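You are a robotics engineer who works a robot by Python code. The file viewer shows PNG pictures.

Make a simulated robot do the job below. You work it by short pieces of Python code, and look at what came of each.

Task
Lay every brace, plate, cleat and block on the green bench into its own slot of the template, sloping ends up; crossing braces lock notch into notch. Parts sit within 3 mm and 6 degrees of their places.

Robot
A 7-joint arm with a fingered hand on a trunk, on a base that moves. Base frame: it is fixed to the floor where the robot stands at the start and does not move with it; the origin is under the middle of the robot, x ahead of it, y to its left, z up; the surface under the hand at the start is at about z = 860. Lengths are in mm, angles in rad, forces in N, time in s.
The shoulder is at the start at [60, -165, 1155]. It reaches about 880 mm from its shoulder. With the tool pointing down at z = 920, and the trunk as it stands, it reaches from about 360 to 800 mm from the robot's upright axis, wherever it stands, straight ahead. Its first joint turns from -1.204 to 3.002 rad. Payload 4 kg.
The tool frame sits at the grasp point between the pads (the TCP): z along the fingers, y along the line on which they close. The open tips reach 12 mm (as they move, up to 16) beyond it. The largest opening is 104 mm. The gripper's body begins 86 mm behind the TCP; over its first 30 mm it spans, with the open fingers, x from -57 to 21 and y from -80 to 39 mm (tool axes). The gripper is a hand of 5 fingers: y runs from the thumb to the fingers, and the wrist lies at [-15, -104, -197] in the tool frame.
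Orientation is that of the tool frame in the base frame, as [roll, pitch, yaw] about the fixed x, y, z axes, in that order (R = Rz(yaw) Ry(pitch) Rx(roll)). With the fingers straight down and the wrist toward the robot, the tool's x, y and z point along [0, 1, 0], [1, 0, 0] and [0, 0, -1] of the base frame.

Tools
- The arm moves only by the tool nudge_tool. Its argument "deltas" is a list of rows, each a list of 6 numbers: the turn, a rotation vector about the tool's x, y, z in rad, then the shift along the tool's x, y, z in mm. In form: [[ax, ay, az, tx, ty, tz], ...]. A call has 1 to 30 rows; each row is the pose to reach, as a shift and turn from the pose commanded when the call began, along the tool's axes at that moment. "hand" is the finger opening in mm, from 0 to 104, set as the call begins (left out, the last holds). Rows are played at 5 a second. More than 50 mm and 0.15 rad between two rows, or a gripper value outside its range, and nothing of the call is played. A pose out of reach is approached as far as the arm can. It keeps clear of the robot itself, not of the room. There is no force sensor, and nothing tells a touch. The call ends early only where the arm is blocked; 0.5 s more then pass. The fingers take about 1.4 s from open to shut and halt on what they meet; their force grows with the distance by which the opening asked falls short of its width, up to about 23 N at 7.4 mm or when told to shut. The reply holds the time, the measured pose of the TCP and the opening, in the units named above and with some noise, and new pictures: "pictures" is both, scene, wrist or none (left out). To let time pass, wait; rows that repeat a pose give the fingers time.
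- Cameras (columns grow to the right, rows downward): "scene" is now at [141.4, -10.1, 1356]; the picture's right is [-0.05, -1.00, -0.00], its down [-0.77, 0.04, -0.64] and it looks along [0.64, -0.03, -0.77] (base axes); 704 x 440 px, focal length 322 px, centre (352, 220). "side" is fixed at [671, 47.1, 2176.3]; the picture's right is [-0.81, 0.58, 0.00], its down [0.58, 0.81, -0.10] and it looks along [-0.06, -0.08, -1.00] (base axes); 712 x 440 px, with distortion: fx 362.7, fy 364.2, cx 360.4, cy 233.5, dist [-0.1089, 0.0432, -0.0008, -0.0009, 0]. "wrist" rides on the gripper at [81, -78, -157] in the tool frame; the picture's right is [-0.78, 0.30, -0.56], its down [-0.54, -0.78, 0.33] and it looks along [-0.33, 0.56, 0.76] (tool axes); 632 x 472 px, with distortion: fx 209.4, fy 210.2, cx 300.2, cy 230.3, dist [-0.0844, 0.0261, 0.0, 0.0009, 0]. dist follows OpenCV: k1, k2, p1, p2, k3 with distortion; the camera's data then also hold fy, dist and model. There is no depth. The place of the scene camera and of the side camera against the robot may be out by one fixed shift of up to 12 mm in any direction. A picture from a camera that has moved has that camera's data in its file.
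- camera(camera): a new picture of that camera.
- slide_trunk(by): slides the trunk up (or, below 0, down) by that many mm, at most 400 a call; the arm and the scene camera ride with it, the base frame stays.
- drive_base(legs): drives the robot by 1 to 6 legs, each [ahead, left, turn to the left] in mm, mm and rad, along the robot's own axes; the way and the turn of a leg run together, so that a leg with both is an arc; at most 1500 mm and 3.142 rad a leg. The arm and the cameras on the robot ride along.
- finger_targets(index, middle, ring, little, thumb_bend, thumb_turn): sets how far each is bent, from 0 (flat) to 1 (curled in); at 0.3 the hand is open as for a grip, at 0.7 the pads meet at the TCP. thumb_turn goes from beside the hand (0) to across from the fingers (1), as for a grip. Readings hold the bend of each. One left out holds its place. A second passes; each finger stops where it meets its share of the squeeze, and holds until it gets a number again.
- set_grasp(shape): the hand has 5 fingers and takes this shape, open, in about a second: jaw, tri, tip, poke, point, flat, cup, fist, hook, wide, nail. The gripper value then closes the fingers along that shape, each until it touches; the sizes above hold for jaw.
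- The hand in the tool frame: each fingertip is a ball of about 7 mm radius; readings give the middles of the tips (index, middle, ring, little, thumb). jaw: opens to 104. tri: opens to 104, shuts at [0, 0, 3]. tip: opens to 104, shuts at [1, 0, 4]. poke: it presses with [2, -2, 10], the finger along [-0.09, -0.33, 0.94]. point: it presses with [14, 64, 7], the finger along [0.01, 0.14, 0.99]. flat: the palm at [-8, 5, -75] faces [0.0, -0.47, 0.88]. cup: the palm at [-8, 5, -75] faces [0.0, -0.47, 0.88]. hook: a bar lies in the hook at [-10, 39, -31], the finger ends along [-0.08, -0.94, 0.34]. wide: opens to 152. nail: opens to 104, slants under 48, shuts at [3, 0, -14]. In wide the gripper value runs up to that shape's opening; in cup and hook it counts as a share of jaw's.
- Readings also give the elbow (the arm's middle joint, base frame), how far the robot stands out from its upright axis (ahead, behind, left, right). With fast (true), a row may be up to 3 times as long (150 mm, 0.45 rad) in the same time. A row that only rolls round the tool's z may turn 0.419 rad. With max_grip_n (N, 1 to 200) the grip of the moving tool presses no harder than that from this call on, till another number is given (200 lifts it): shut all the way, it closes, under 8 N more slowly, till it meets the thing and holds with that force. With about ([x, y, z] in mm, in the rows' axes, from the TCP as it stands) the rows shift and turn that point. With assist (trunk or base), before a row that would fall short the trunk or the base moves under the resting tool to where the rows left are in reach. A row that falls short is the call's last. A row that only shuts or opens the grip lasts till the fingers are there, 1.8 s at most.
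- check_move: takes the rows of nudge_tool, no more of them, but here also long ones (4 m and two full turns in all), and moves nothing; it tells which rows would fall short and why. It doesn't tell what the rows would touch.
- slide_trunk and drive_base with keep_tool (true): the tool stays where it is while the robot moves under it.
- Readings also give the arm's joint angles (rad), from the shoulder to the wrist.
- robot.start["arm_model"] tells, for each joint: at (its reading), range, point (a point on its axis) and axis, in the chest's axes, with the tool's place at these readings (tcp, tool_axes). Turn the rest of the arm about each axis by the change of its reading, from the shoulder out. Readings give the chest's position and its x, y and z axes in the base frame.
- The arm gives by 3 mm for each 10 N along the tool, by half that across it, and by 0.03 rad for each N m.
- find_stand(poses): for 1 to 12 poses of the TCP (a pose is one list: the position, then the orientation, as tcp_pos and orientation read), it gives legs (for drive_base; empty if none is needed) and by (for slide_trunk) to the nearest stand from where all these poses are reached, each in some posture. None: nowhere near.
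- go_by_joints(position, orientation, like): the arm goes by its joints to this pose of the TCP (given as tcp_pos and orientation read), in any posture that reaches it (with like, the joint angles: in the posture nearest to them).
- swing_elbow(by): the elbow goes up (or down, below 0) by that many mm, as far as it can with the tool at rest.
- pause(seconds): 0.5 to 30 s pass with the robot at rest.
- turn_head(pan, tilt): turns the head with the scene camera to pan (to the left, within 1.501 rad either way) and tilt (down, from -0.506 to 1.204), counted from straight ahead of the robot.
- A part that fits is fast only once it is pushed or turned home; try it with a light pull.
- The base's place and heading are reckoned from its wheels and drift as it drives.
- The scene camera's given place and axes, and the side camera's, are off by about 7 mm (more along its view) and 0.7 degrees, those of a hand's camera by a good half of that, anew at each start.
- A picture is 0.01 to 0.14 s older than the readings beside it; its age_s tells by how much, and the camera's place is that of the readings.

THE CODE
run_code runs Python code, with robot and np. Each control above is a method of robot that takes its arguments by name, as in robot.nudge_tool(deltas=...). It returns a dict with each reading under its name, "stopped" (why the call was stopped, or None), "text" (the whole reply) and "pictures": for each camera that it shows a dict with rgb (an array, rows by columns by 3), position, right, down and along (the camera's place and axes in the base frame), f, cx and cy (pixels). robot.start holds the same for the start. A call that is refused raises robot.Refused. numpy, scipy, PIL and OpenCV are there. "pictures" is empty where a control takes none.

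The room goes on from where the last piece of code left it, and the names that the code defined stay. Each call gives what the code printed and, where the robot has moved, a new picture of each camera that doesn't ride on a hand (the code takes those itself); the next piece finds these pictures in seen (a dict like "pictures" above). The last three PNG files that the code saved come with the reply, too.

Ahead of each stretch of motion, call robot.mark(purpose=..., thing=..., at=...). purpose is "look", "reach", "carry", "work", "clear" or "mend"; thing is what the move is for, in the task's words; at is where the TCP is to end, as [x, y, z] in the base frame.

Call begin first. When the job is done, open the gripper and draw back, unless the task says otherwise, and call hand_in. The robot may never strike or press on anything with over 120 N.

Request:
begin()

```text
The code runs in /workdir/runs/start0.
time: 0.0
tcp_pos: [494.5, -385.9, 1125.7]
orientation: [-3.141, -0.004, 1.571]
opening: 103.7
shape: jaw
bend: [0.3, 0.3, 0.3, 0.3, 0.3, 0.97]
fingertips: [[6.3, 57.9, 3.6], [-11.1, 58.3, 4.0], [-27.3, 59.0, 0.7], [-43.2, 56.9, -18.6], [0.7, -58.9, 1.9]]
joint angles: [-0.035, 1.925, 0.274, 1.826, 1.749, -1.089, 0.377]
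elbow: [82.8, -479.9, 1279.0]
trunk travel left (down, up): [-650.0, 260.0]
robot x, y, heading: [0.4, 0.0, 0.001]
stands out: [571.0, 240.0, 240.0, 560.0]
chest position: [2.1, -4.9, 1154.5]
chest axes: [[1.0, 0.0, -0.0014], [0.0, 1.0, 0.0038], [0.0014, -0.0038, 1.0]]
head pan, tilt: [-0.054, 0.88]
at 0 s; pictures: scene, side
```

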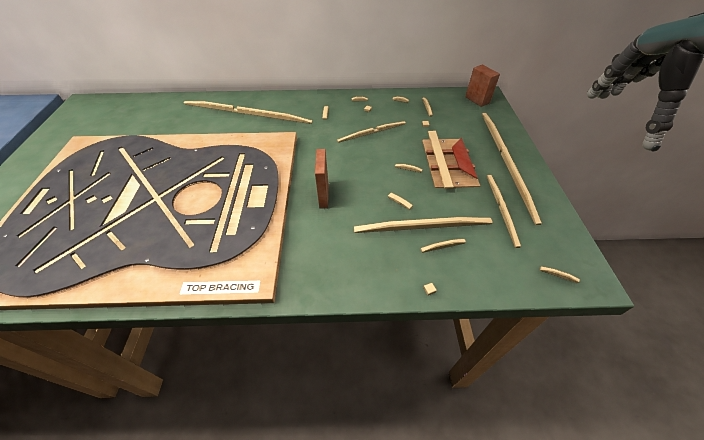

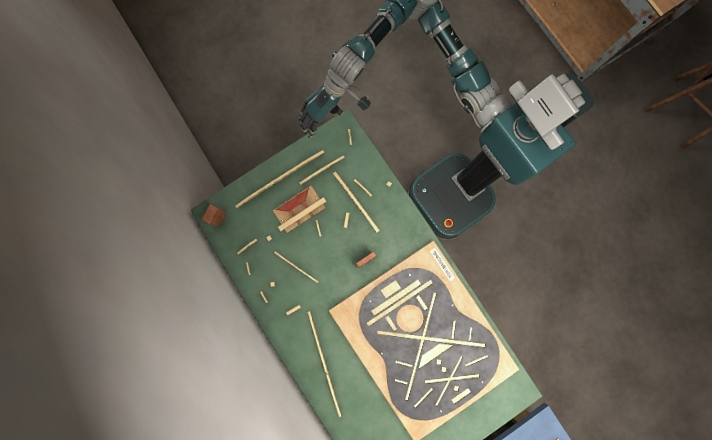

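```python
import cv2, json
from PIL import Image
st=robot.start
print({k:v for k,v in st.items() if k not in('pictures',)})
for k,p in st['pictures'].items():
    print(k,{a:b for a,b in p.items() if a!='rgb'})
def save(name,img): Image.fromarray(img).save(name)
def crop(img,x0,y0,x1,y1,s,interp=cv2.INTER_CUBIC):
    return cv2.resize(img[y0:y1,x0:x1],None,fx=s,fy=s,interpolation=interp)
sc=st['pictures']['scene']['rgb']; sd=st['pictures']['side']['rgb']
save('a.png',crop(sc,0,80,320,320,4))
save('b.png',crop(sc,300,50,640,320,4))
save('c.png',crop(sd,180,100,560,440,3))
```

```text
{'stopped': None, 'text': 'time: 0.0\ntcp_pos: [494.5, -385.9, 1125.7]\norientation: [-3.141, -0.004, 1.571]\nopening: 103.7\nshape: jaw\nbend: [0.3, 0.3, 0.3, 0.3, 0.3, 0.97]\nfingertips: [[6.3, 57.9, 3.6], [-11.1, 58.3, 4.0], [-27.3, 59.0, 0.7], [-43.2, 56.9, -18.6], [0.7, -58.9, 1.9]]\njoint angles: [-0.035, 1.925, 0.274, 1.826, 1.749, -1.089, 0.377]\nelbow: [82.8, -479.9, 1279.0]\ntrunk travel left (down, up): [-650.0, 260.0]\nrobot x, y, heading: [0.4, 0.0, 0.001]\nstands out: [571.0, 240.0, 240.0, 560.0]\nchest position: [2.1, -4.9, 1154.5]\nchest axes: [[1.0, 0.0, -0.0014], [0.0, 1.0, 0.0038], [0.0014, -0.0038, 1.0]]\nhead pan, tilt: [-0.054, 0.88]', 'time': 0.0, 'tcp_pos': [494.5, -385.9, 1125.7], 'orientation': [-3.141, -0.004, 1.571], 'opening': 103.7, 'shape': 'jaw', 'bend': [0.3, 0.3, 0.3, 0.3, 0.3, 0.97], 'fingertips': [[6.3, 57.9, 3.6], [-11.1, 58.3, 4.0], [-27.3, 59.0, 0.7], [-43.2, 56.9, -18.6], [0.7, -58.9, 1.9]], 'joint angles': [-0.035, 1.925, 0.274, 1.826, 1.749, -1.089, 0.377], 'elbow': [82.8, -479.9, 1279.0], 'trunk travel left (down, up)': [-650.0, 260.0], 'robot x, y, heading': [0.4, 0.0, 0.001], 'stands out': [571.0, 240.0, 240.0, 560.0], 'chest position': [2.1, -4.9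, 1154.5], 'chest axes': [[1.0, 0.0, -0.0014], [0.0, 1.0, 0.0038], [0.0014, -0.0038, 1.0]], 'head pan, tilt': [-0.054, 0.88], 'arm_model': {'at': [-0.03491, 1.9258, 0.27384, 1.82579, 1.74865, -1.08891, 0.37734], 'range': [[-1.15192, 2.96706], [-0.40143, 2.56563], [-2.56563, 2.56563], [0.03491, 2.51327], [-2.86234, 2.86234], [-2.00713, 2.00713], [-3.00197, 3.00197]], 'point': [[58.3, -90.6, 0.3], [58.3, -160.6, 0.6], [59.5, -256.1, 36.4], [81.7, -477.0, 124.4], [182.7, -461.1, 145.1], [386.5, -389.7, 172.3], [419.6, -389.9, 128.5]], 'axis': [[0.0, -1.0, 0.0038], [-0.9994, 0.0001, 0.0334], [0.0116, -0.9363, 0.351], [-0.2401, 0.3381, 0.91], [0.9364, 0.328, 0.1252], [0.2946, -0.928, 0.2281], [0.6032, -0.0045, -0.7976]], 'slides': [False, False, False, False, False, False, False], 'tcp': [491.2, -375.8, -24.8], 'tool_axes': [[-0.0007, 1.0, -0.0063], [1.0, 0.0008, 0.0018], [0.0018, -0.0063, -1.0]]}}
scene {'position': array([ 141.4,  -10.1, 1356. ]), 'right': array([-0.0541, -0.9985, -0.0038]), 'down': array([-0.7699,  0.0441, -0.6367]), 'along': array([ 0.6359, -0.0316, -0.7711]), 'f': 321.8, 'cx': 352.0, 'cy': 220.0, 'age_s': 0.092}
wrist {'position': array([ 417.8, -303.5, 1282.3]), 'right': array([ 0.2994, -0.7758,  0.5554]), 'down': array([-0.7767, -0.5362, -0.3304]), 'along': array([ 0.5543, -0.3325, -0.763 ]), 'f': 209.4, 'cx': 300.2, 'cy': 230.3, 'fy': 210.2, 'dist': array([-0.0844,  0.0261,  0.    ,  0.0009,  0.    ]), 'model': 'radial', 'age_s': 0.087}
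side {'position': array([ 671. ,   47.1, 2176.3]), 'right': array([-0.8131,  0.5821,  0.    ]), 'down': array([ 0.5793,  0.8091, -0.099 ]), 'along': array([-0.0576, -0.0805, -0.9951]), 'f': 362.7, 'cx': 360.4, 'cy': 233.5, 'fy': 364.2, 'dist': array([-0.1089,  0.0432, -0.0008, -0.0009,  0.    ]), 'model': 'radial', 'age_s': 0.098}
at 0 s; pictures: a.png, b.png, c.png
```

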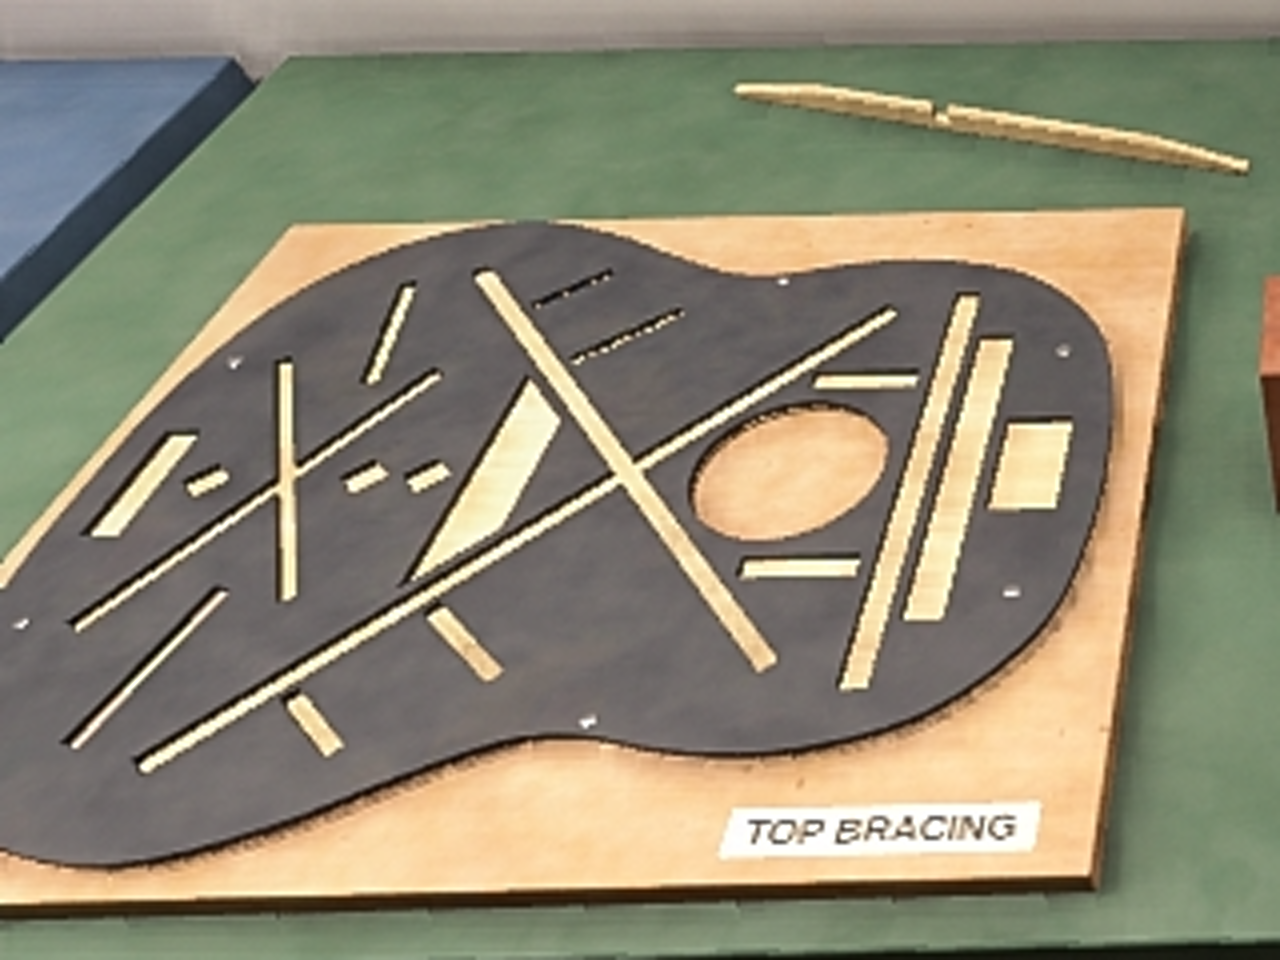

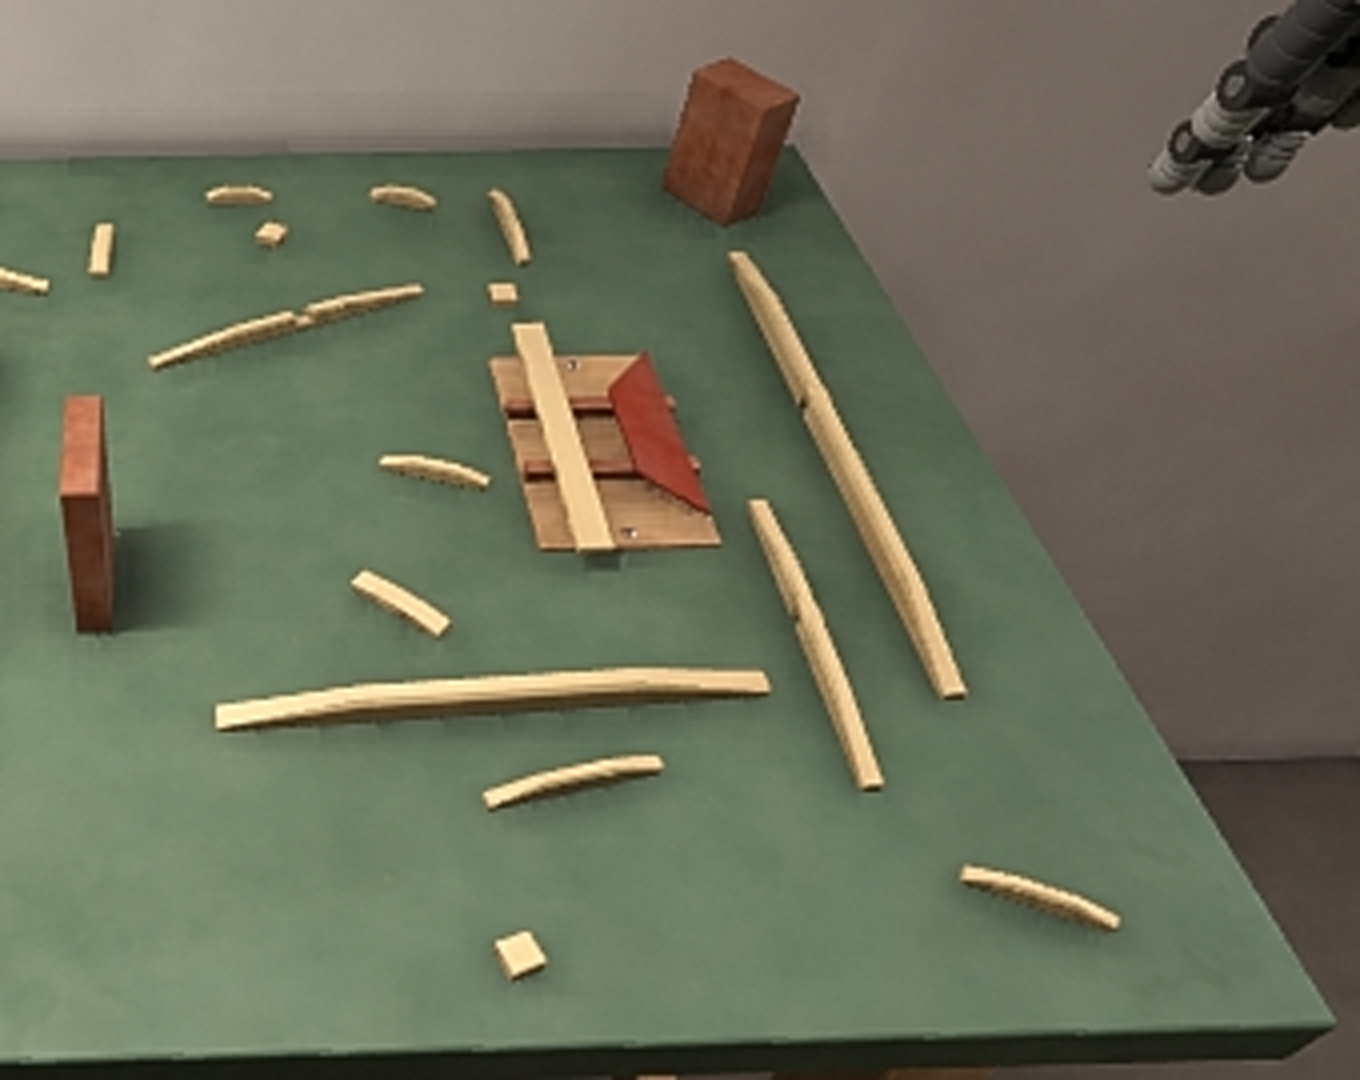

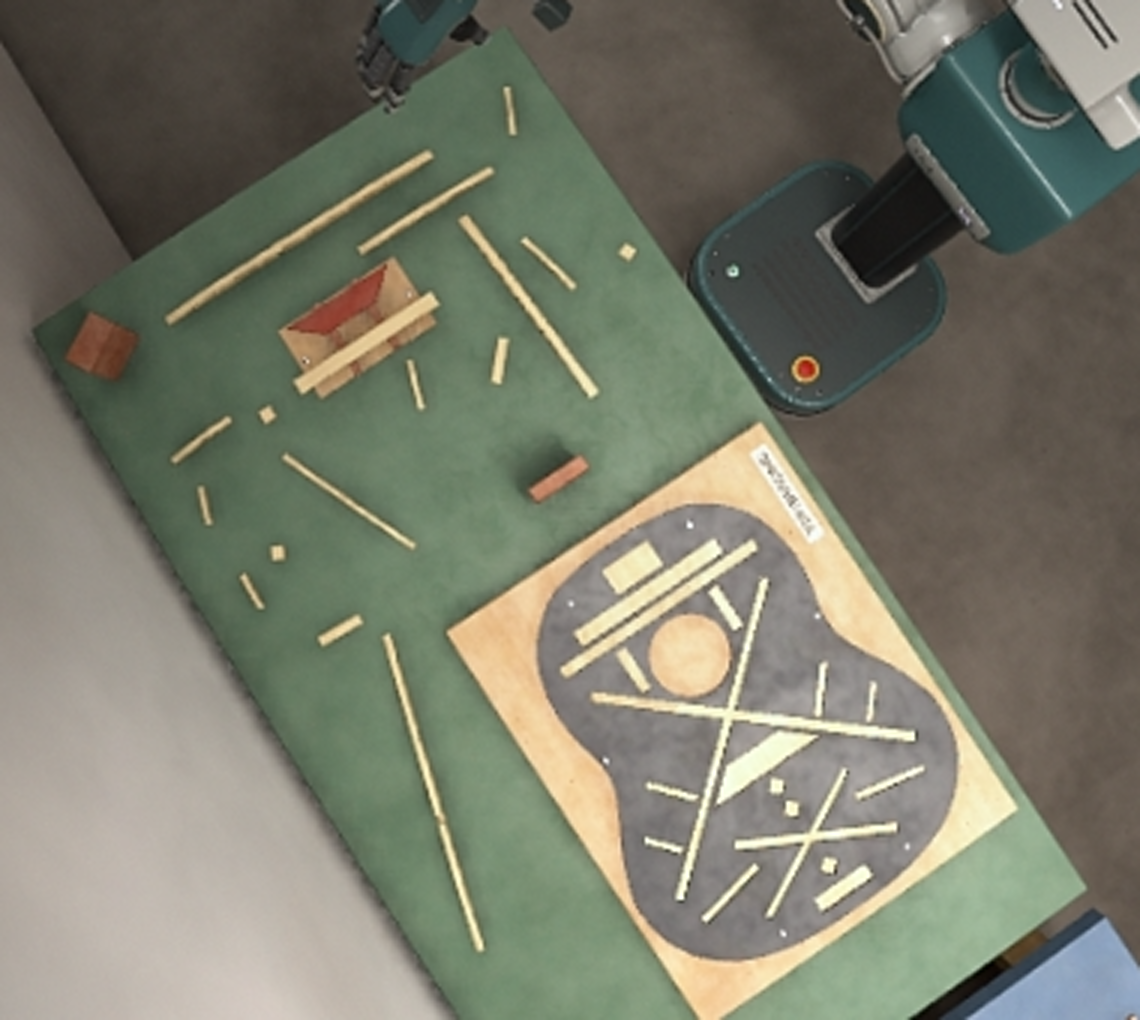

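```python
import time, os, pickle
print(os.cpu_count())
from scipy.spatial.transform import Rotation as Rot
def grab(cam,n=4):
    ps=[]
    for i in range(n):
        r=robot.camera(camera=cam); ps.append(r['pictures'][cam])
    p=dict(ps[-1]); p['rgb']=np.mean([q['rgb'].astype(np.float32) for q in ps],0)
    for k in('position','right','down','along'): p[k]=np.mean([q[k] for q in ps],0)
    p['sd']=np.std([q['position'] for q in ps],0)
    p['read']={k:v for k,v in r.items() if k not in('pictures','text')}
    return p
S0=grab('scene',6); D0=grab('side',6); W0=grab('wrist',4)
for p in(S0,D0,W0): print({k:v for k,v in p.items() if k not in('rgb','read')})
print(W0['read'])
def u8(a): return np.clip(a,0,255).astype(np.uint8)
def camR(p):
    R=np.array([p['right'],p['down'],p['along']]); U,_,Vt=np.linalg.svd(R); return U@Vt
def proj(p,X):
    X=np.asarray(X,float); c=(X-p['position'])@camR(p).T
    x=c[...,0]/c[...,2]; y=c[...,1]/c[...,2]
    if 'dist' in p:
        k1,k2,p1,p2,k3=p['dist']; r2=x*x+y*y; f=1+k1*r2+k2*r2*r2+k3*r2**3
        x,y=x*f+2*p1*x*y+p2*(r2+2*x*x), y*f+p1*(r2+2*y*y)+2*p2*x*y
    return np.stack([p['f']*x+p['cx'],p.get('fy',p['f'])*y+p['cy']],-1)
def ray(p,uv):
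    uv=np.asarray(uv,float); x0=(uv[...,0]-p['cx'])/p['f']; y0=(uv[...,1]-p['cy'])/p.get('fy',p['f'])
    x,y=x0.copy(),y0.copy()
    if 'dist' in p:
        k1,k2,p1,p2,k3=p['dist']
        for i in range(30):
            r2=x*x+y*y; f=1+k1*r2+k2*r2*r2+k3*r2**3
            x,y=(x0-2*p1*x*y-p2*(r2+2*x*x))/f,(y0-p1*(r2+2*y*y)-2*p2*x*y)/f
    return np.stack([x,y,np.ones_like(x)],-1)@camR(p)
def back(p,uv,z):
    d=ray(p,uv); t=(z-p['position'][2])/d[...,2]; return p['position']+d*t[...,None]
def ortho(p,z,x0,x1,y0,y1,s):
    # up = +x, left=+y
    xs=x1-(np.arange(int((x1-x0)*s))+.5)/s; ys=y1-(np.arange(int((y1-y0)*s))+.5)/s
    X,Y=np.meshgrid(xs,ys,indexing='ij'); uv=proj(p,np.stack([X,Y,np.full_like(X,z)],-1)).astype(np.float32)
    return u8(cv2.remap(p['rgb'].astype(np.float32),uv[...,0],uv[...,1],cv2.INTER_CUBIC))
def grid(im,x0,x1,y0,y1,s,step=50):
    im=im.copy()
    for x in np.arange(np.ceil(x0/step)*step,x1,step):
        r=int((x1-x)*s); cv2.line(im,(0,r),(12,r),(0,255,255),1); cv2.putText(im,'%d'%x,(14,r+4),0,.4,(0,255,255),1)
        for y in np.arange(np.ceil(y0/step)*step,y1,step): cv2.circle(im,(int((y1-y)*s),r),1,(0,255,255),-1)
    for y in np.arange(np.ceil(y0/step)*step,y1,step):
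        c=int((y1-y)*s); cv2.putText(im,'%d'%y,(c-12,12),0,.4,(0,255,255),1)
    return im
B=(250,1000,-520,800,1.1)
save('a.png',grid(ortho(S0,860,*B),*B)); save('b.png',grid(ortho(D0,860,*B),*B)); save('c.png',crop(u8(W0['rgb']),0,0,632,472,2))
```

```text
2
{'position': array([ 141.4,  -10.1, 1356. ]), 'right': array([-0.0541, -0.9985, -0.0038]), 'down': array([-0.7699,  0.0441, -0.6367]), 'along': array([ 0.6359, -0.0316, -0.7711]), 'f': 321.8, 'cx': 352.0, 'cy': 220.0, 'age_s': 0.092, 'sd': array([0., 0., 0.])}
{'position': array([ 671. ,   47.1, 2176.3]), 'right': array([-0.8131,  0.5821,  0.    ]), 'down': array([ 0.5793,  0.8091, -0.099 ]), 'along': array([-0.0576, -0.0805, -0.9951]), 'f': 362.7, 'cx': 360.4, 'cy': 233.5, 'fy': 364.2, 'dist': array([-0.1089,  0.0432, -0.0008, -0.0009,  0.    ]), 'model': 'radial', 'age_s': 0.098, 'sd': array([0.00000000e+00, 0.00000000e+00, 4.54747351e-13])}
{'position': array([ 417.8, -303.5, 1282.3]), 'right': array([ 0.2994, -0.7758,  0.5554]), 'down': array([-0.7767, -0.5362, -0.3304]), 'along': array([ 0.5543, -0.3325, -0.763 ]), 'f': 209.4, 'cx': 300.2, 'cy': 230.3, 'fy': 210.2, 'dist': array([-0.0844,  0.0261,  0.    ,  0.0009,  0.    ]), 'model': 'radial', 'age_s': 0.087, 'sd': array([0., 0., 0.])}
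{'stopped': None, 'taken': ''}
at 0 s; pictures: a.png, b.png, c.png
```

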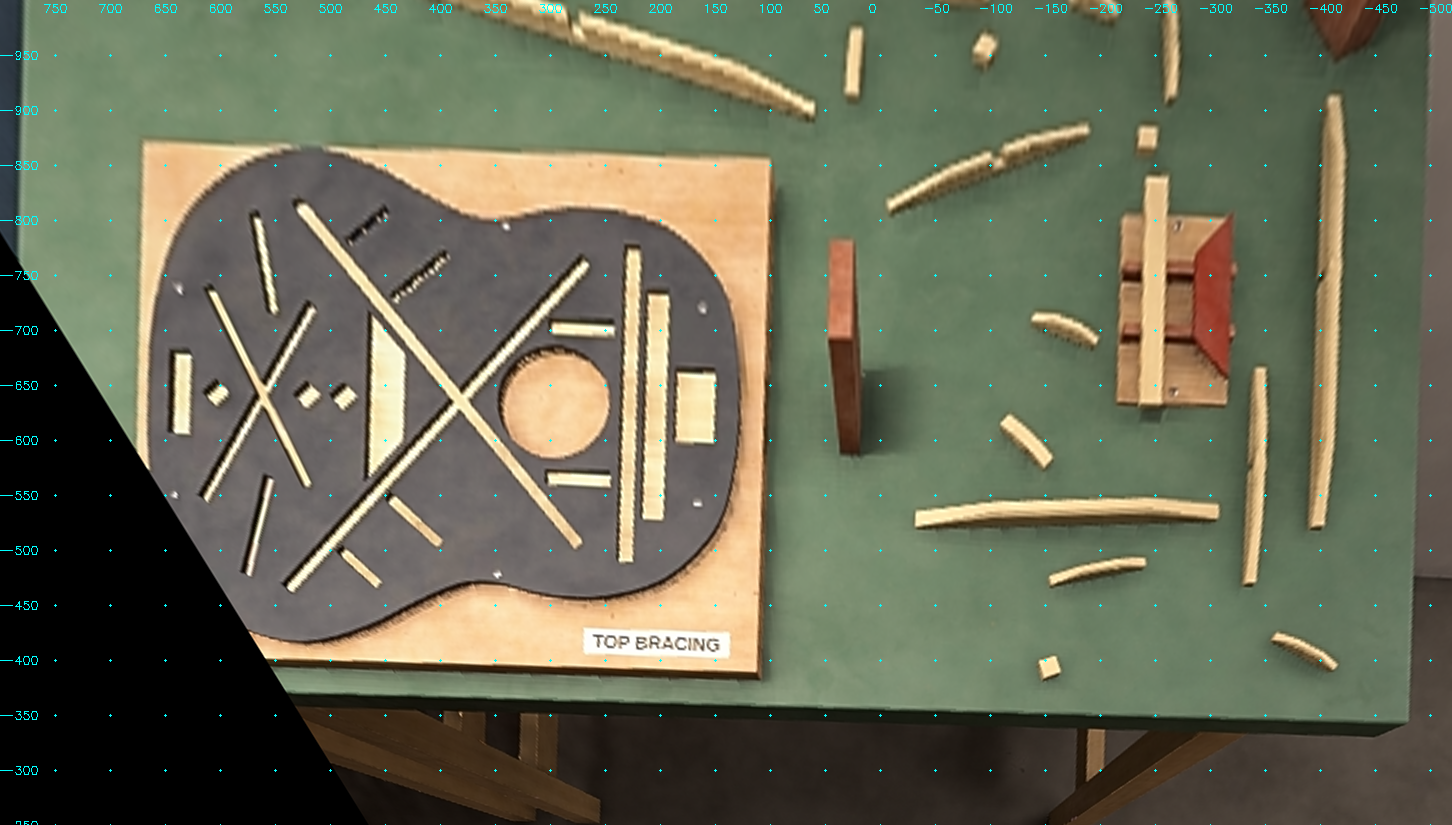

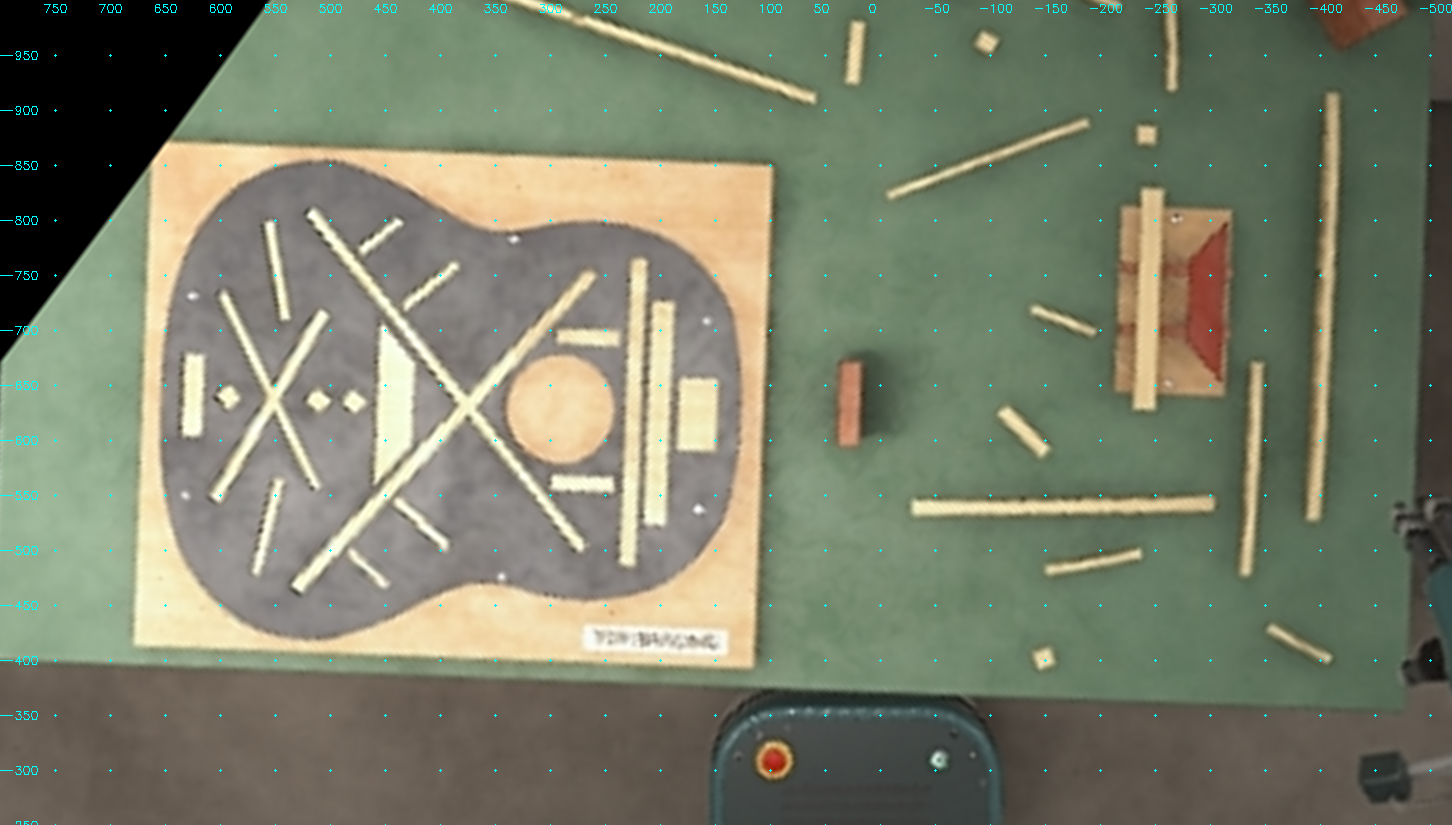

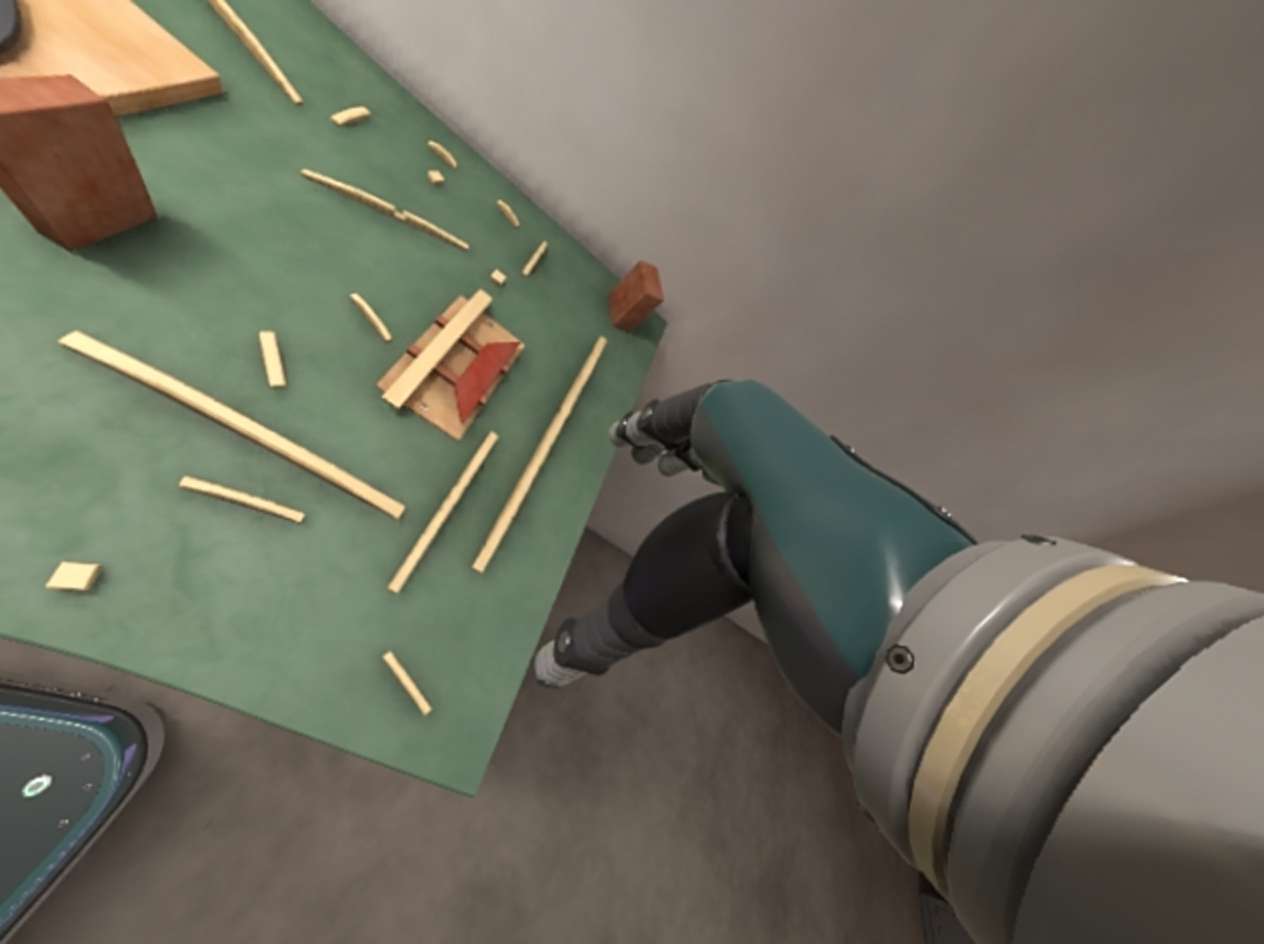

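```python
a=robot.camera(camera='scene')['pictures']['scene']['rgb'].astype(int); b=robot.camera(camera='scene')['pictures']['scene']['rgb'].astype(int)
print('frame diff',np.abs(a-b).mean())
g=lambda im,gm=0.6:u8(255*(im/255.)**gm)
save('a.png',crop(g(S0['rgb']),0,280,704,440,2))
save('b.png',crop(u8(D0['rgb']),290,0,712,260,3))
B=(250,1150,-600,900,1.0)
save('c.png',grid(ortho(D0,860,*B),*B))
AM=st['arm_model']
q_at=np.array(AM['at']); JP=np.array(AM['point']); JA=np.array(AM['axis']); JA/=np.linalg.norm(JA,axis=1)[:,None]; JR=np.array(AM['range'])
def rotm(a,t):
    K=np.array([[0,-a[2],a[1]],[a[2],0,-a[0]],[-a[1],a[0],0]]); return np.eye(3)+np.sin(t)*K+(1-np.cos(t))*K@K
def fk(q,full=False):
    R=np.eye(3); t=np.zeros(3); P=[];A=[]
    for i in range(7):
        P.append(R@JP[i]+t); A.append(R@JA[i])
        Ri=rotm(JA[i],q[i]-q_at[i]); ti=JP[i]-Ri@JP[i]
        t=R@ti+t; R=R@Ri
    p=R@np.array(AM['tcp'])+t; Rt=R@np.array(AM['tool_axes']).T
    return (p,Rt,np.array(P),np.array(A)) if full else (p,Rt)
np.set_printoptions(precision=3,suppress=True,linewidth=170)
print(fk(np.zeros(7),True))
print(fk(q_at,True))
```

```text
frame diff 0.7984536415289256
(array([  24.306, -148.868, -879.8  ]), array([[-0.   ,  0.8  , -0.601],
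       [ 1.   , -0.002, -0.003],
       [-0.004, -0.601, -0.8  ]]), array([[  58.3  ,  -90.6  ,    0.3  ],
       [  58.299, -160.6  ,    0.6  ],
       [  58.465, -160.992, -101.396],
       [  78.853, -161.953, -339.339],
       [  58.981, -162.305, -441.747],
       [  59.266, -163.104, -659.397],
       [  59.35 , -163.256, -714.297]]), array([[ 0.   , -1.   ,  0.004],
       [-1.   , -0.   , -0.002],
       [ 0.001, -0.004, -1.   ],
       [ 0.   , -1.   ,  0.004],
       [ 0.002, -0.004, -1.   ],
       [ 0.   , -1.   ,  0.004],
       [ 0.002, -0.004, -1.   ]]))
(array([ 491.2, -375.8,  -24.8]), array([[-0.001,  1.   ,  0.002],
       [ 1.   ,  0.001, -0.006],
       [-0.006,  0.002, -1.   ]]), array([[  58.3,  -90.6,    0.3],
       [  58.3, -160.6,    0.6],
       [  59.5, -256.1,   36.4],
       [  81.7, -477. ,  124.4],
       [ 182.7, -461.1,  145.1],
       [ 386.5, -389.7,  172.3],
       [ 419.6, -389.9,  128.5]]), array([[ 0.   , -1.   ,  0.004],
       [-0.999,  0.   ,  0.033],
       [ 0.012, -0.936,  0.351],
       [-0.24 ,  0.338,  0.91 ],
       [ 0.936,  0.328,  0.125],
       [ 0.295, -0.928,  0.228],
       [ 0.603, -0.004, -0.798]]))
at 0 s; pictures: a.png, b.png, c.png
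```

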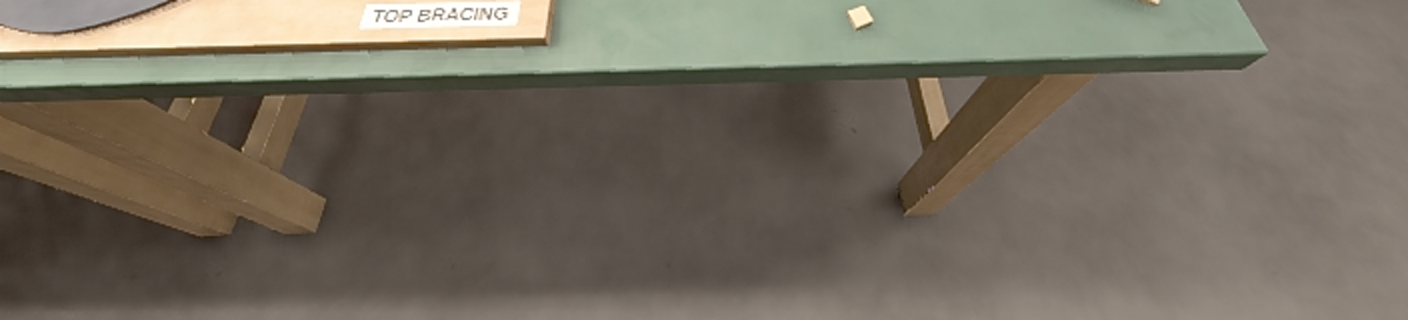

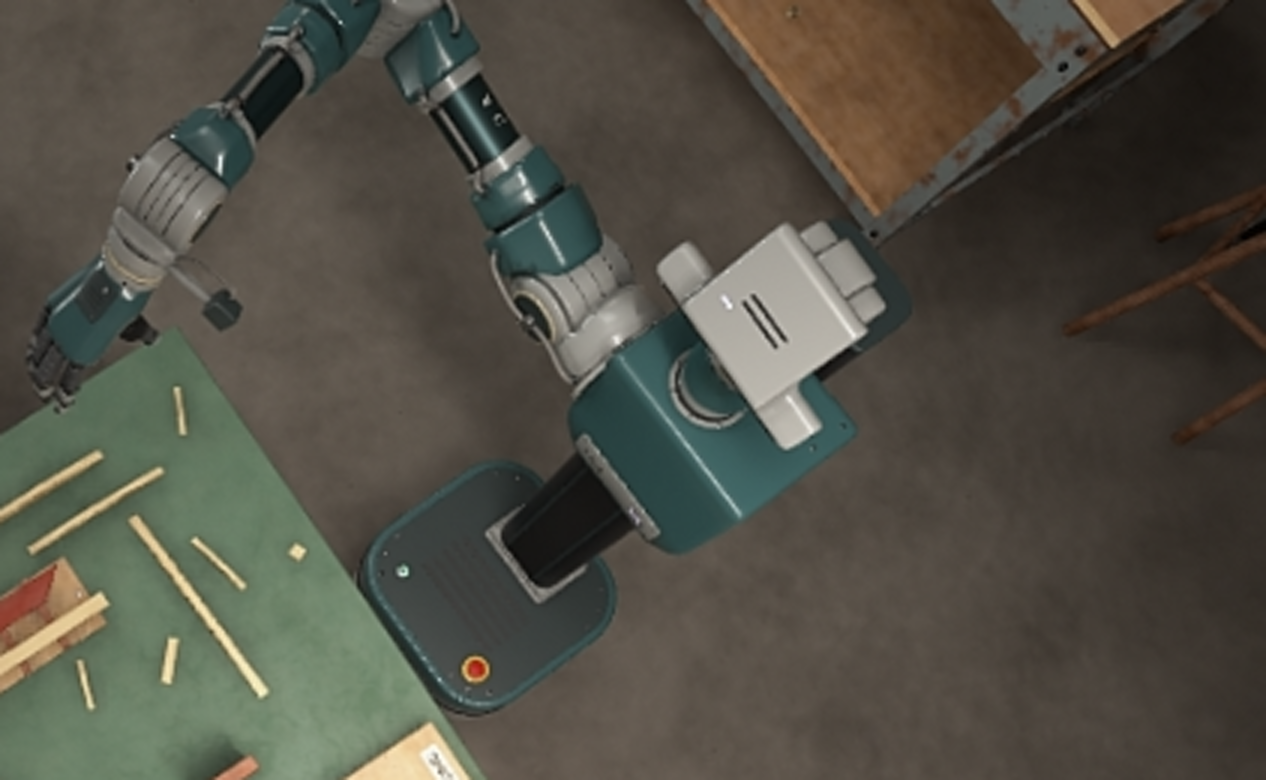

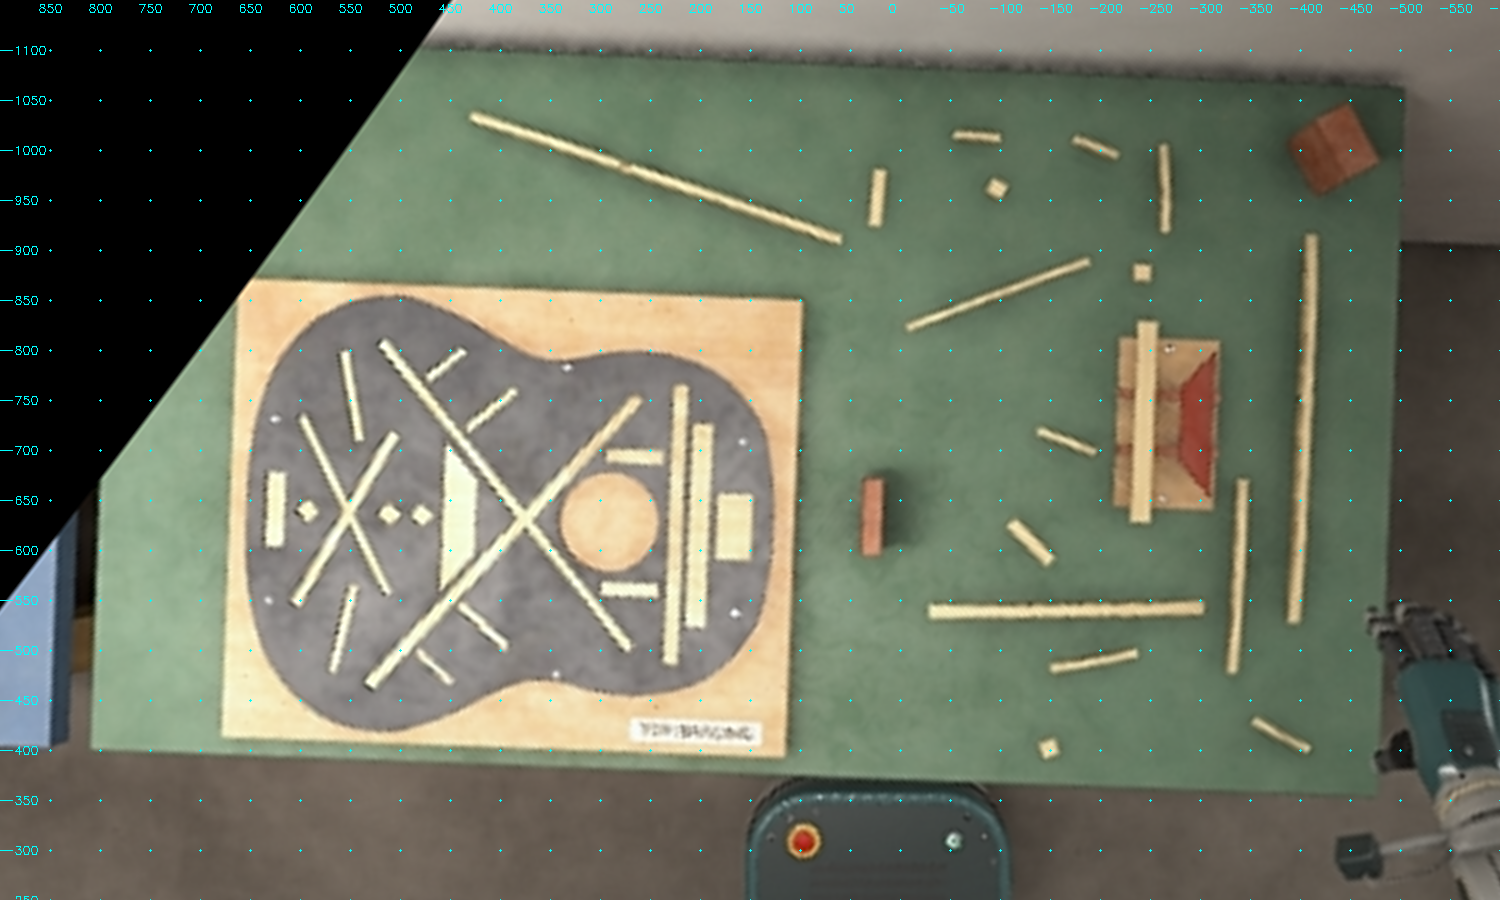

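```python
print('legs',back(S0,[[452,386],[466,387],[158,396],[163,380],[108,398]],0))
print('base centre px',[ (z,proj(D0,[0,0,z]).round(1)) for z in (0,200,300,400,860,1000,1100,1250)])
c=lambda u,v:[290+u/3-.33,v/3-.33]
for z in (250,300,350): print(z,back(D0,[c(487,530),c(540,600),c(585,570),c(360,580),c(470,715)],z)[:,:2].ravel())
for z in (950,1000,1050): print(z,back(D0,[c(577,440),c(650,540),c(572,420),c(678,552)],z)[:,:2].ravel())
for z in (1200,1250): print(z,back(D0,[c(620,345),c(740,515),c(857,430)],z)[:,:2].ravel())
def Rtool(phi):
    y=np.array([np.cos(phi),np.sin(phi),0]); z=np.array([0,0,-1.]); return np.array([np.cross(y,z),y,z]).T
def eul(R): return Rot.from_matrix(R).as_euler('xyz')
def Rof(o): return Rot.from_euler('xyz',o).as_matrix()
print(eul(Rtool(0)))
d=np.radians
for nm,poses in dict(neck=[(995,-425,920,-60),(625,165,940,90)],far=[(1014,-76,865,0),(961,-265,865,-90),(755,545,885,100),(975,250,870,18)],near=[(402,-149,865,30),(415,-380,865,-30),(735,-404,870,87),(640,620,950,90),(755,545,885,100)]).items():
    r=robot.find_stand(poses=[[x,y,z,*eul(Rtool(d(a)))] for x,y,z,a in poses]); print(nm,r['text'])
```

```text
legs [[ 414.838 -403.204    0.   ]
 [ 408.471 -455.684    0.   ]
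 [ 441.807  711.606    0.   ]
 [ 497.319  710.493    0.   ]
 [ 445.287  897.53     0.   ]]
base centre px [(0, array([444.9, 198.9])), (200, array([453.1, 191.9])), (300, array([457.8, 187.9])), (400, array([463.1, 183.5])), (860, array([496.6, 155.2])), (1000, array([511.4, 142.5])), (1100, array([524.2, 131.7])), (1250, array([547.8, 111.6]))]
250 [ -30.768  -71.236  -31.945   88.056 -134.482   92.634  214.733 -131.794  198.601  179.484]
300 [ -12.552  -68.165  -13.699   86.993 -113.574   91.452  226.576 -127.151  210.863  176.048]
350 [   5.663  -65.093    4.547   85.93   -92.667   90.271  238.419 -122.507  223.125  172.612]
950 [ 69.244 -52.331  72.027  92.988  58.927 -75.057  53.071 123.734]
1000 [ 93.78  -48.277  96.449  91.117  83.883 -70.076  78.266 120.609]
1050 [118.315 -44.223 120.871  89.246 108.839 -65.095 103.46  117.485]
1200 [ 98.213 -81.997 106.795 115.226 -44.196 117.705]
1250 [127.548 -75.385 135.69  111.737  -7.568 114.089]
[3.142 0.    1.571]
neck legs: [[375.0, 0.0, 0.0]]
by: 0.0
far legs: [[375.0, 225.0, 0.0], [0.0, 0.0, 0.262]]
by: 0.0
near legs: [[300.0, 75.0, 0.0], [0.0, 0.0, 1.047]]
by: 0.0
at 0 s; pictures: scene, side
```

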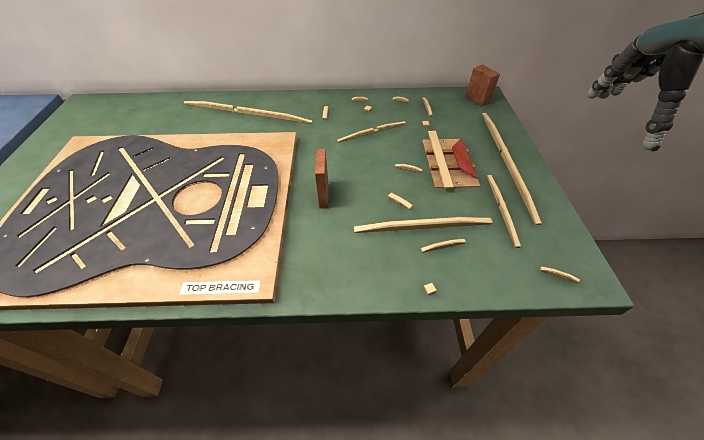

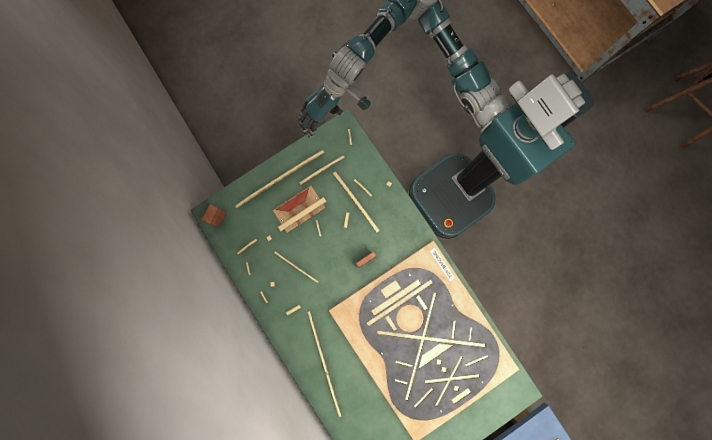

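```python
LOG=[]; last={}
def keep(r):
    global last
    last={k:v for k,v in r.items() if k not in('pictures','text')}; LOG.append(last); 
    if r.get('stopped'): print('STOPPED',r['stopped'])
    return r
keep(st)
def leg_to(x,y,h):
    x0,y0,h0=last['robot x, y, heading']; th=h-h0
    dv=np.array([[np.cos(h0),np.sin(h0)],[-np.sin(h0),np.cos(h0)]])@np.array([x-x0,y-y0])
    V=np.eye(2) if abs(th)<1e-6 else np.array([[np.sin(th),-(1-np.cos(th))],[1-np.cos(th),np.sin(th)]])/th
    a=np.linalg.solve(V,dv); return [float(a[0]),float(a[1]),float(th)]
PICS={}
def snap(name,cam,n=4):
    p=grab(cam,n); p['read']=dict(last); p['cam']=cam; PICS[name]=p; return p
for nm,p,cam in(('S0',S0,'scene'),('D0',D0,'side'),('W0',W0,'wrist')): p['read']=dict(last); p['cam']=cam; PICS[nm]=p
robot.mark(purpose='reach',thing='near braces and the template',at=[735,5,1126])
r=keep(robot.drive_base(legs=[leg_to(140,200,d(20))])); print(r['text'])
S1=snap('S1','scene',6); W1=snap('W1','wrist',6); D1=snap('D1','side',4)
save('a.png',crop(u8(S1['rgb']),0,0,704,440,2)); save('b.png',crop(u8(W1['rgb']),0,0,632,472,2))
```

```text
time: 2.4
tcp_pos: [736.4, 10.4, 1126.0]
orientation: [3.141, -0.001, 1.923]
opening: 103.9
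shape: jaw
bend: [0.3, 0.3, 0.3, 0.3, 0.3, 0.97]
fingertips: [[6.3, 57.9, 3.6], [-11.1, 58.3, 4.0], [-27.3, 59.0, 0.7], [-43.2, 56.9, -18.6], [0.7, -58.9, 1.9]]
joint angles: [-0.037, 1.925, 0.274, 1.824, 1.751, -1.089, 0.377]
elbow: [384.9, -222.0, 1278.7]
trunk travel left (down, up): [-650.0, 260.0]
robot x, y, heading: [136.6, 199.9, 0.348]
stands out: [571.0, 240.0, 240.0, 560.0]
chest position: [142.9, 197.2, 1153.9]
chest axes: [[0.9386, 0.3449, -0.0014], [-0.3449, 0.9386, 0.0039], [0.0027, -0.0032, 1.0]]
head pan, tilt: [-0.054, 0.88]
at 2 s; pictures: scene, side, a.png, b.png
```

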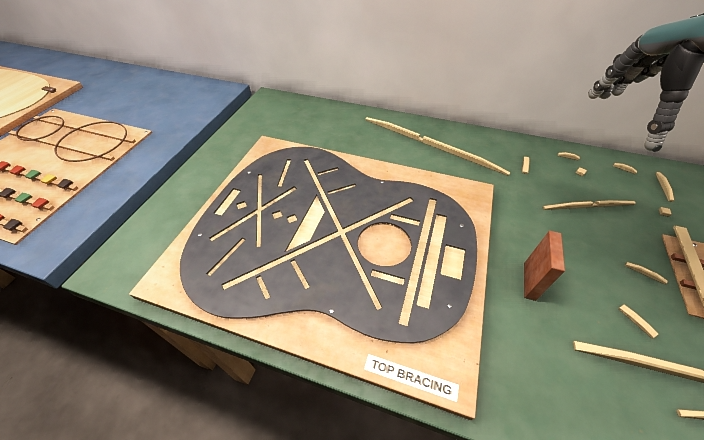

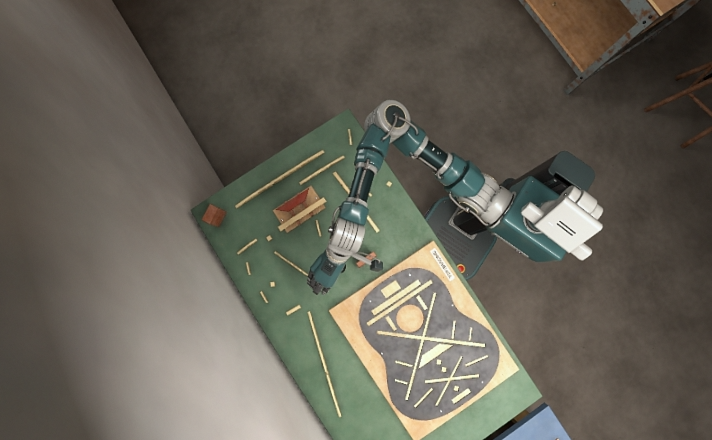

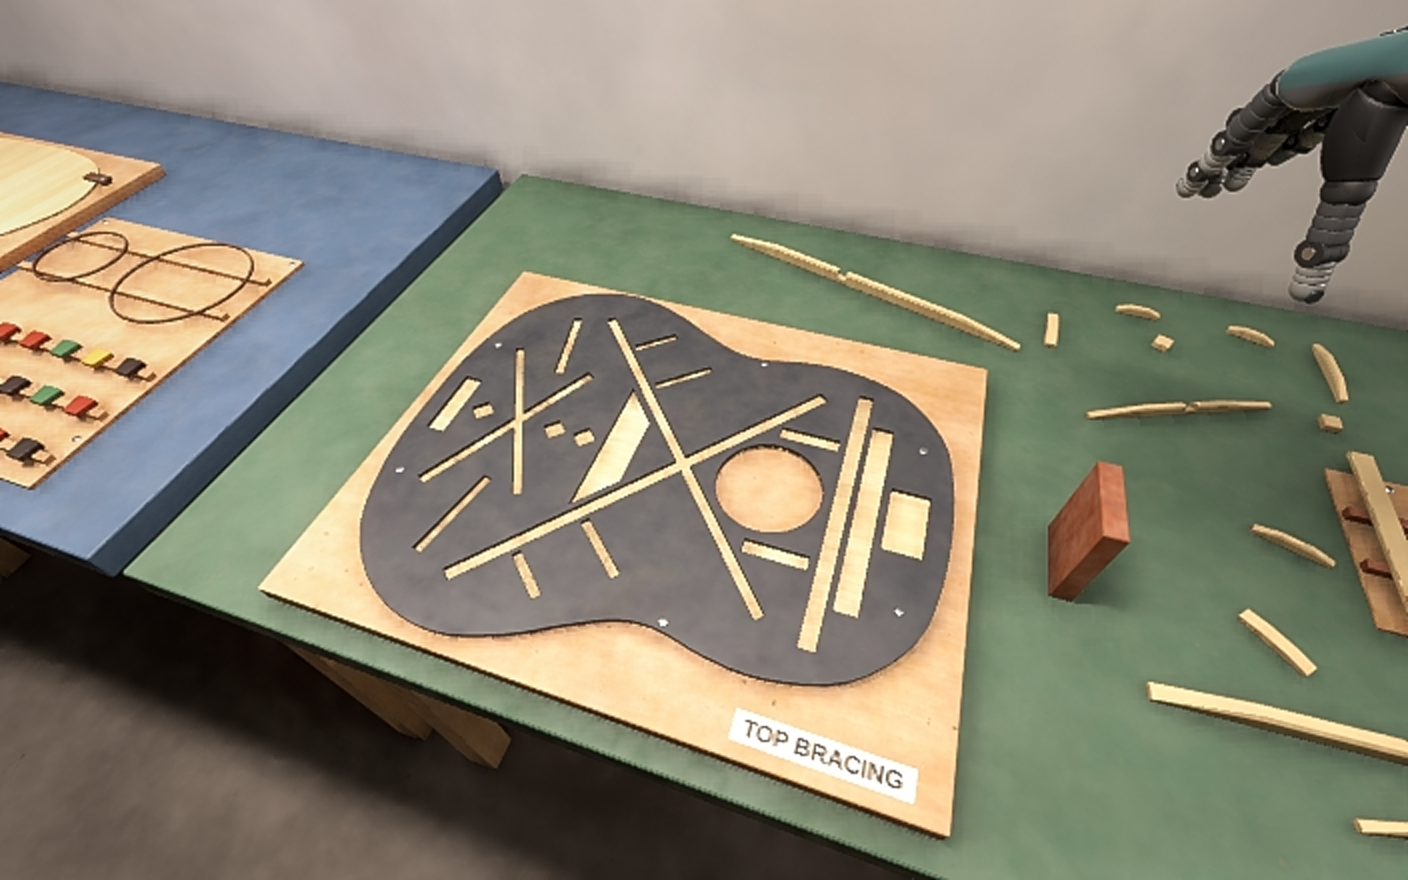

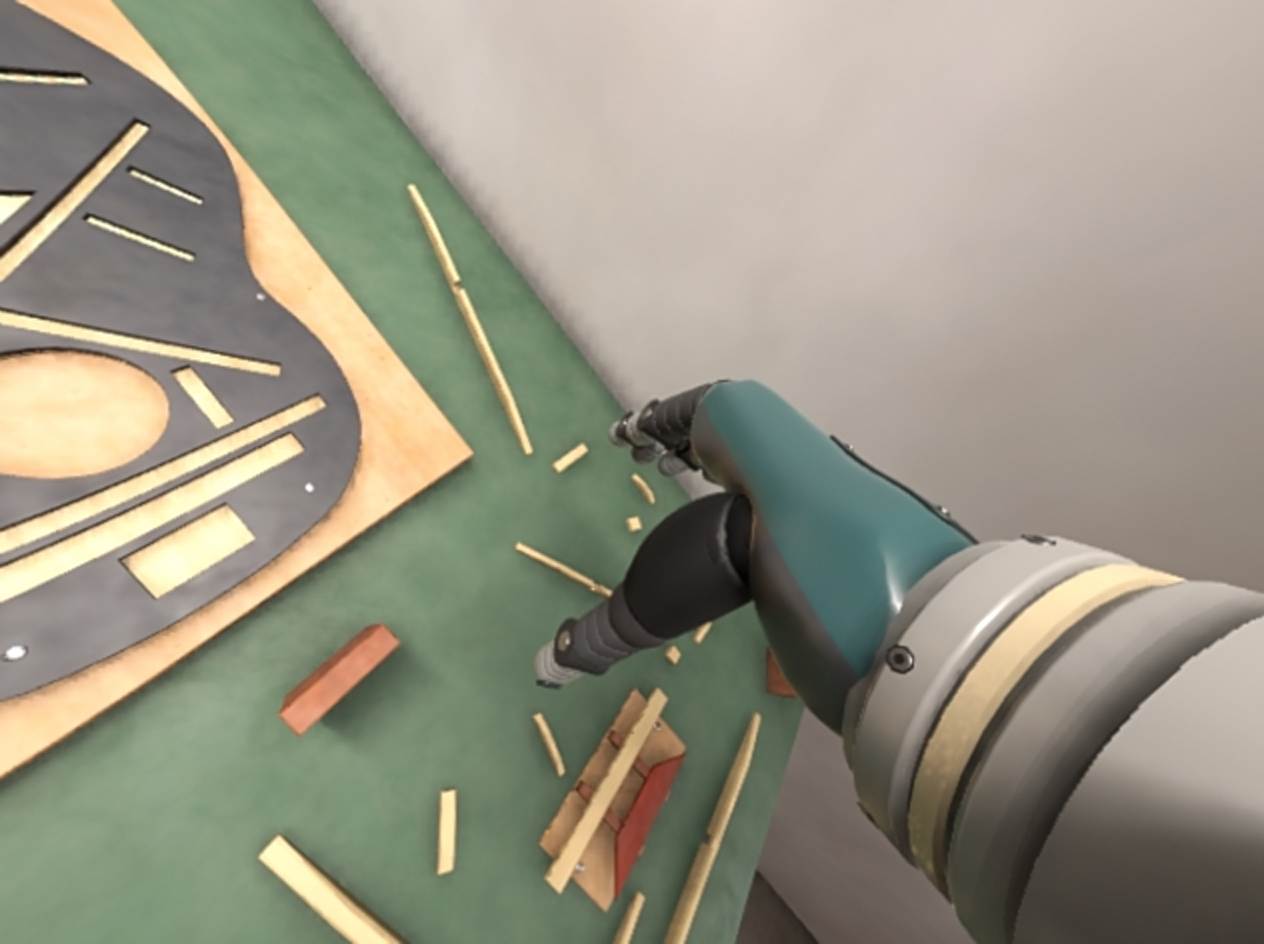

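```python
B=(390,870,100,680,2.2)
save('a.png',grid(ortho(S1,878,*B),*B,step=20))
save('b.png',grid(ortho(D0,878,*B),*B,step=20))
save('c.png',grid(ortho(W1,878,*B),*B,step=20))
```

```text
at 2 s; pictures: a.png, b.png, c.png
```

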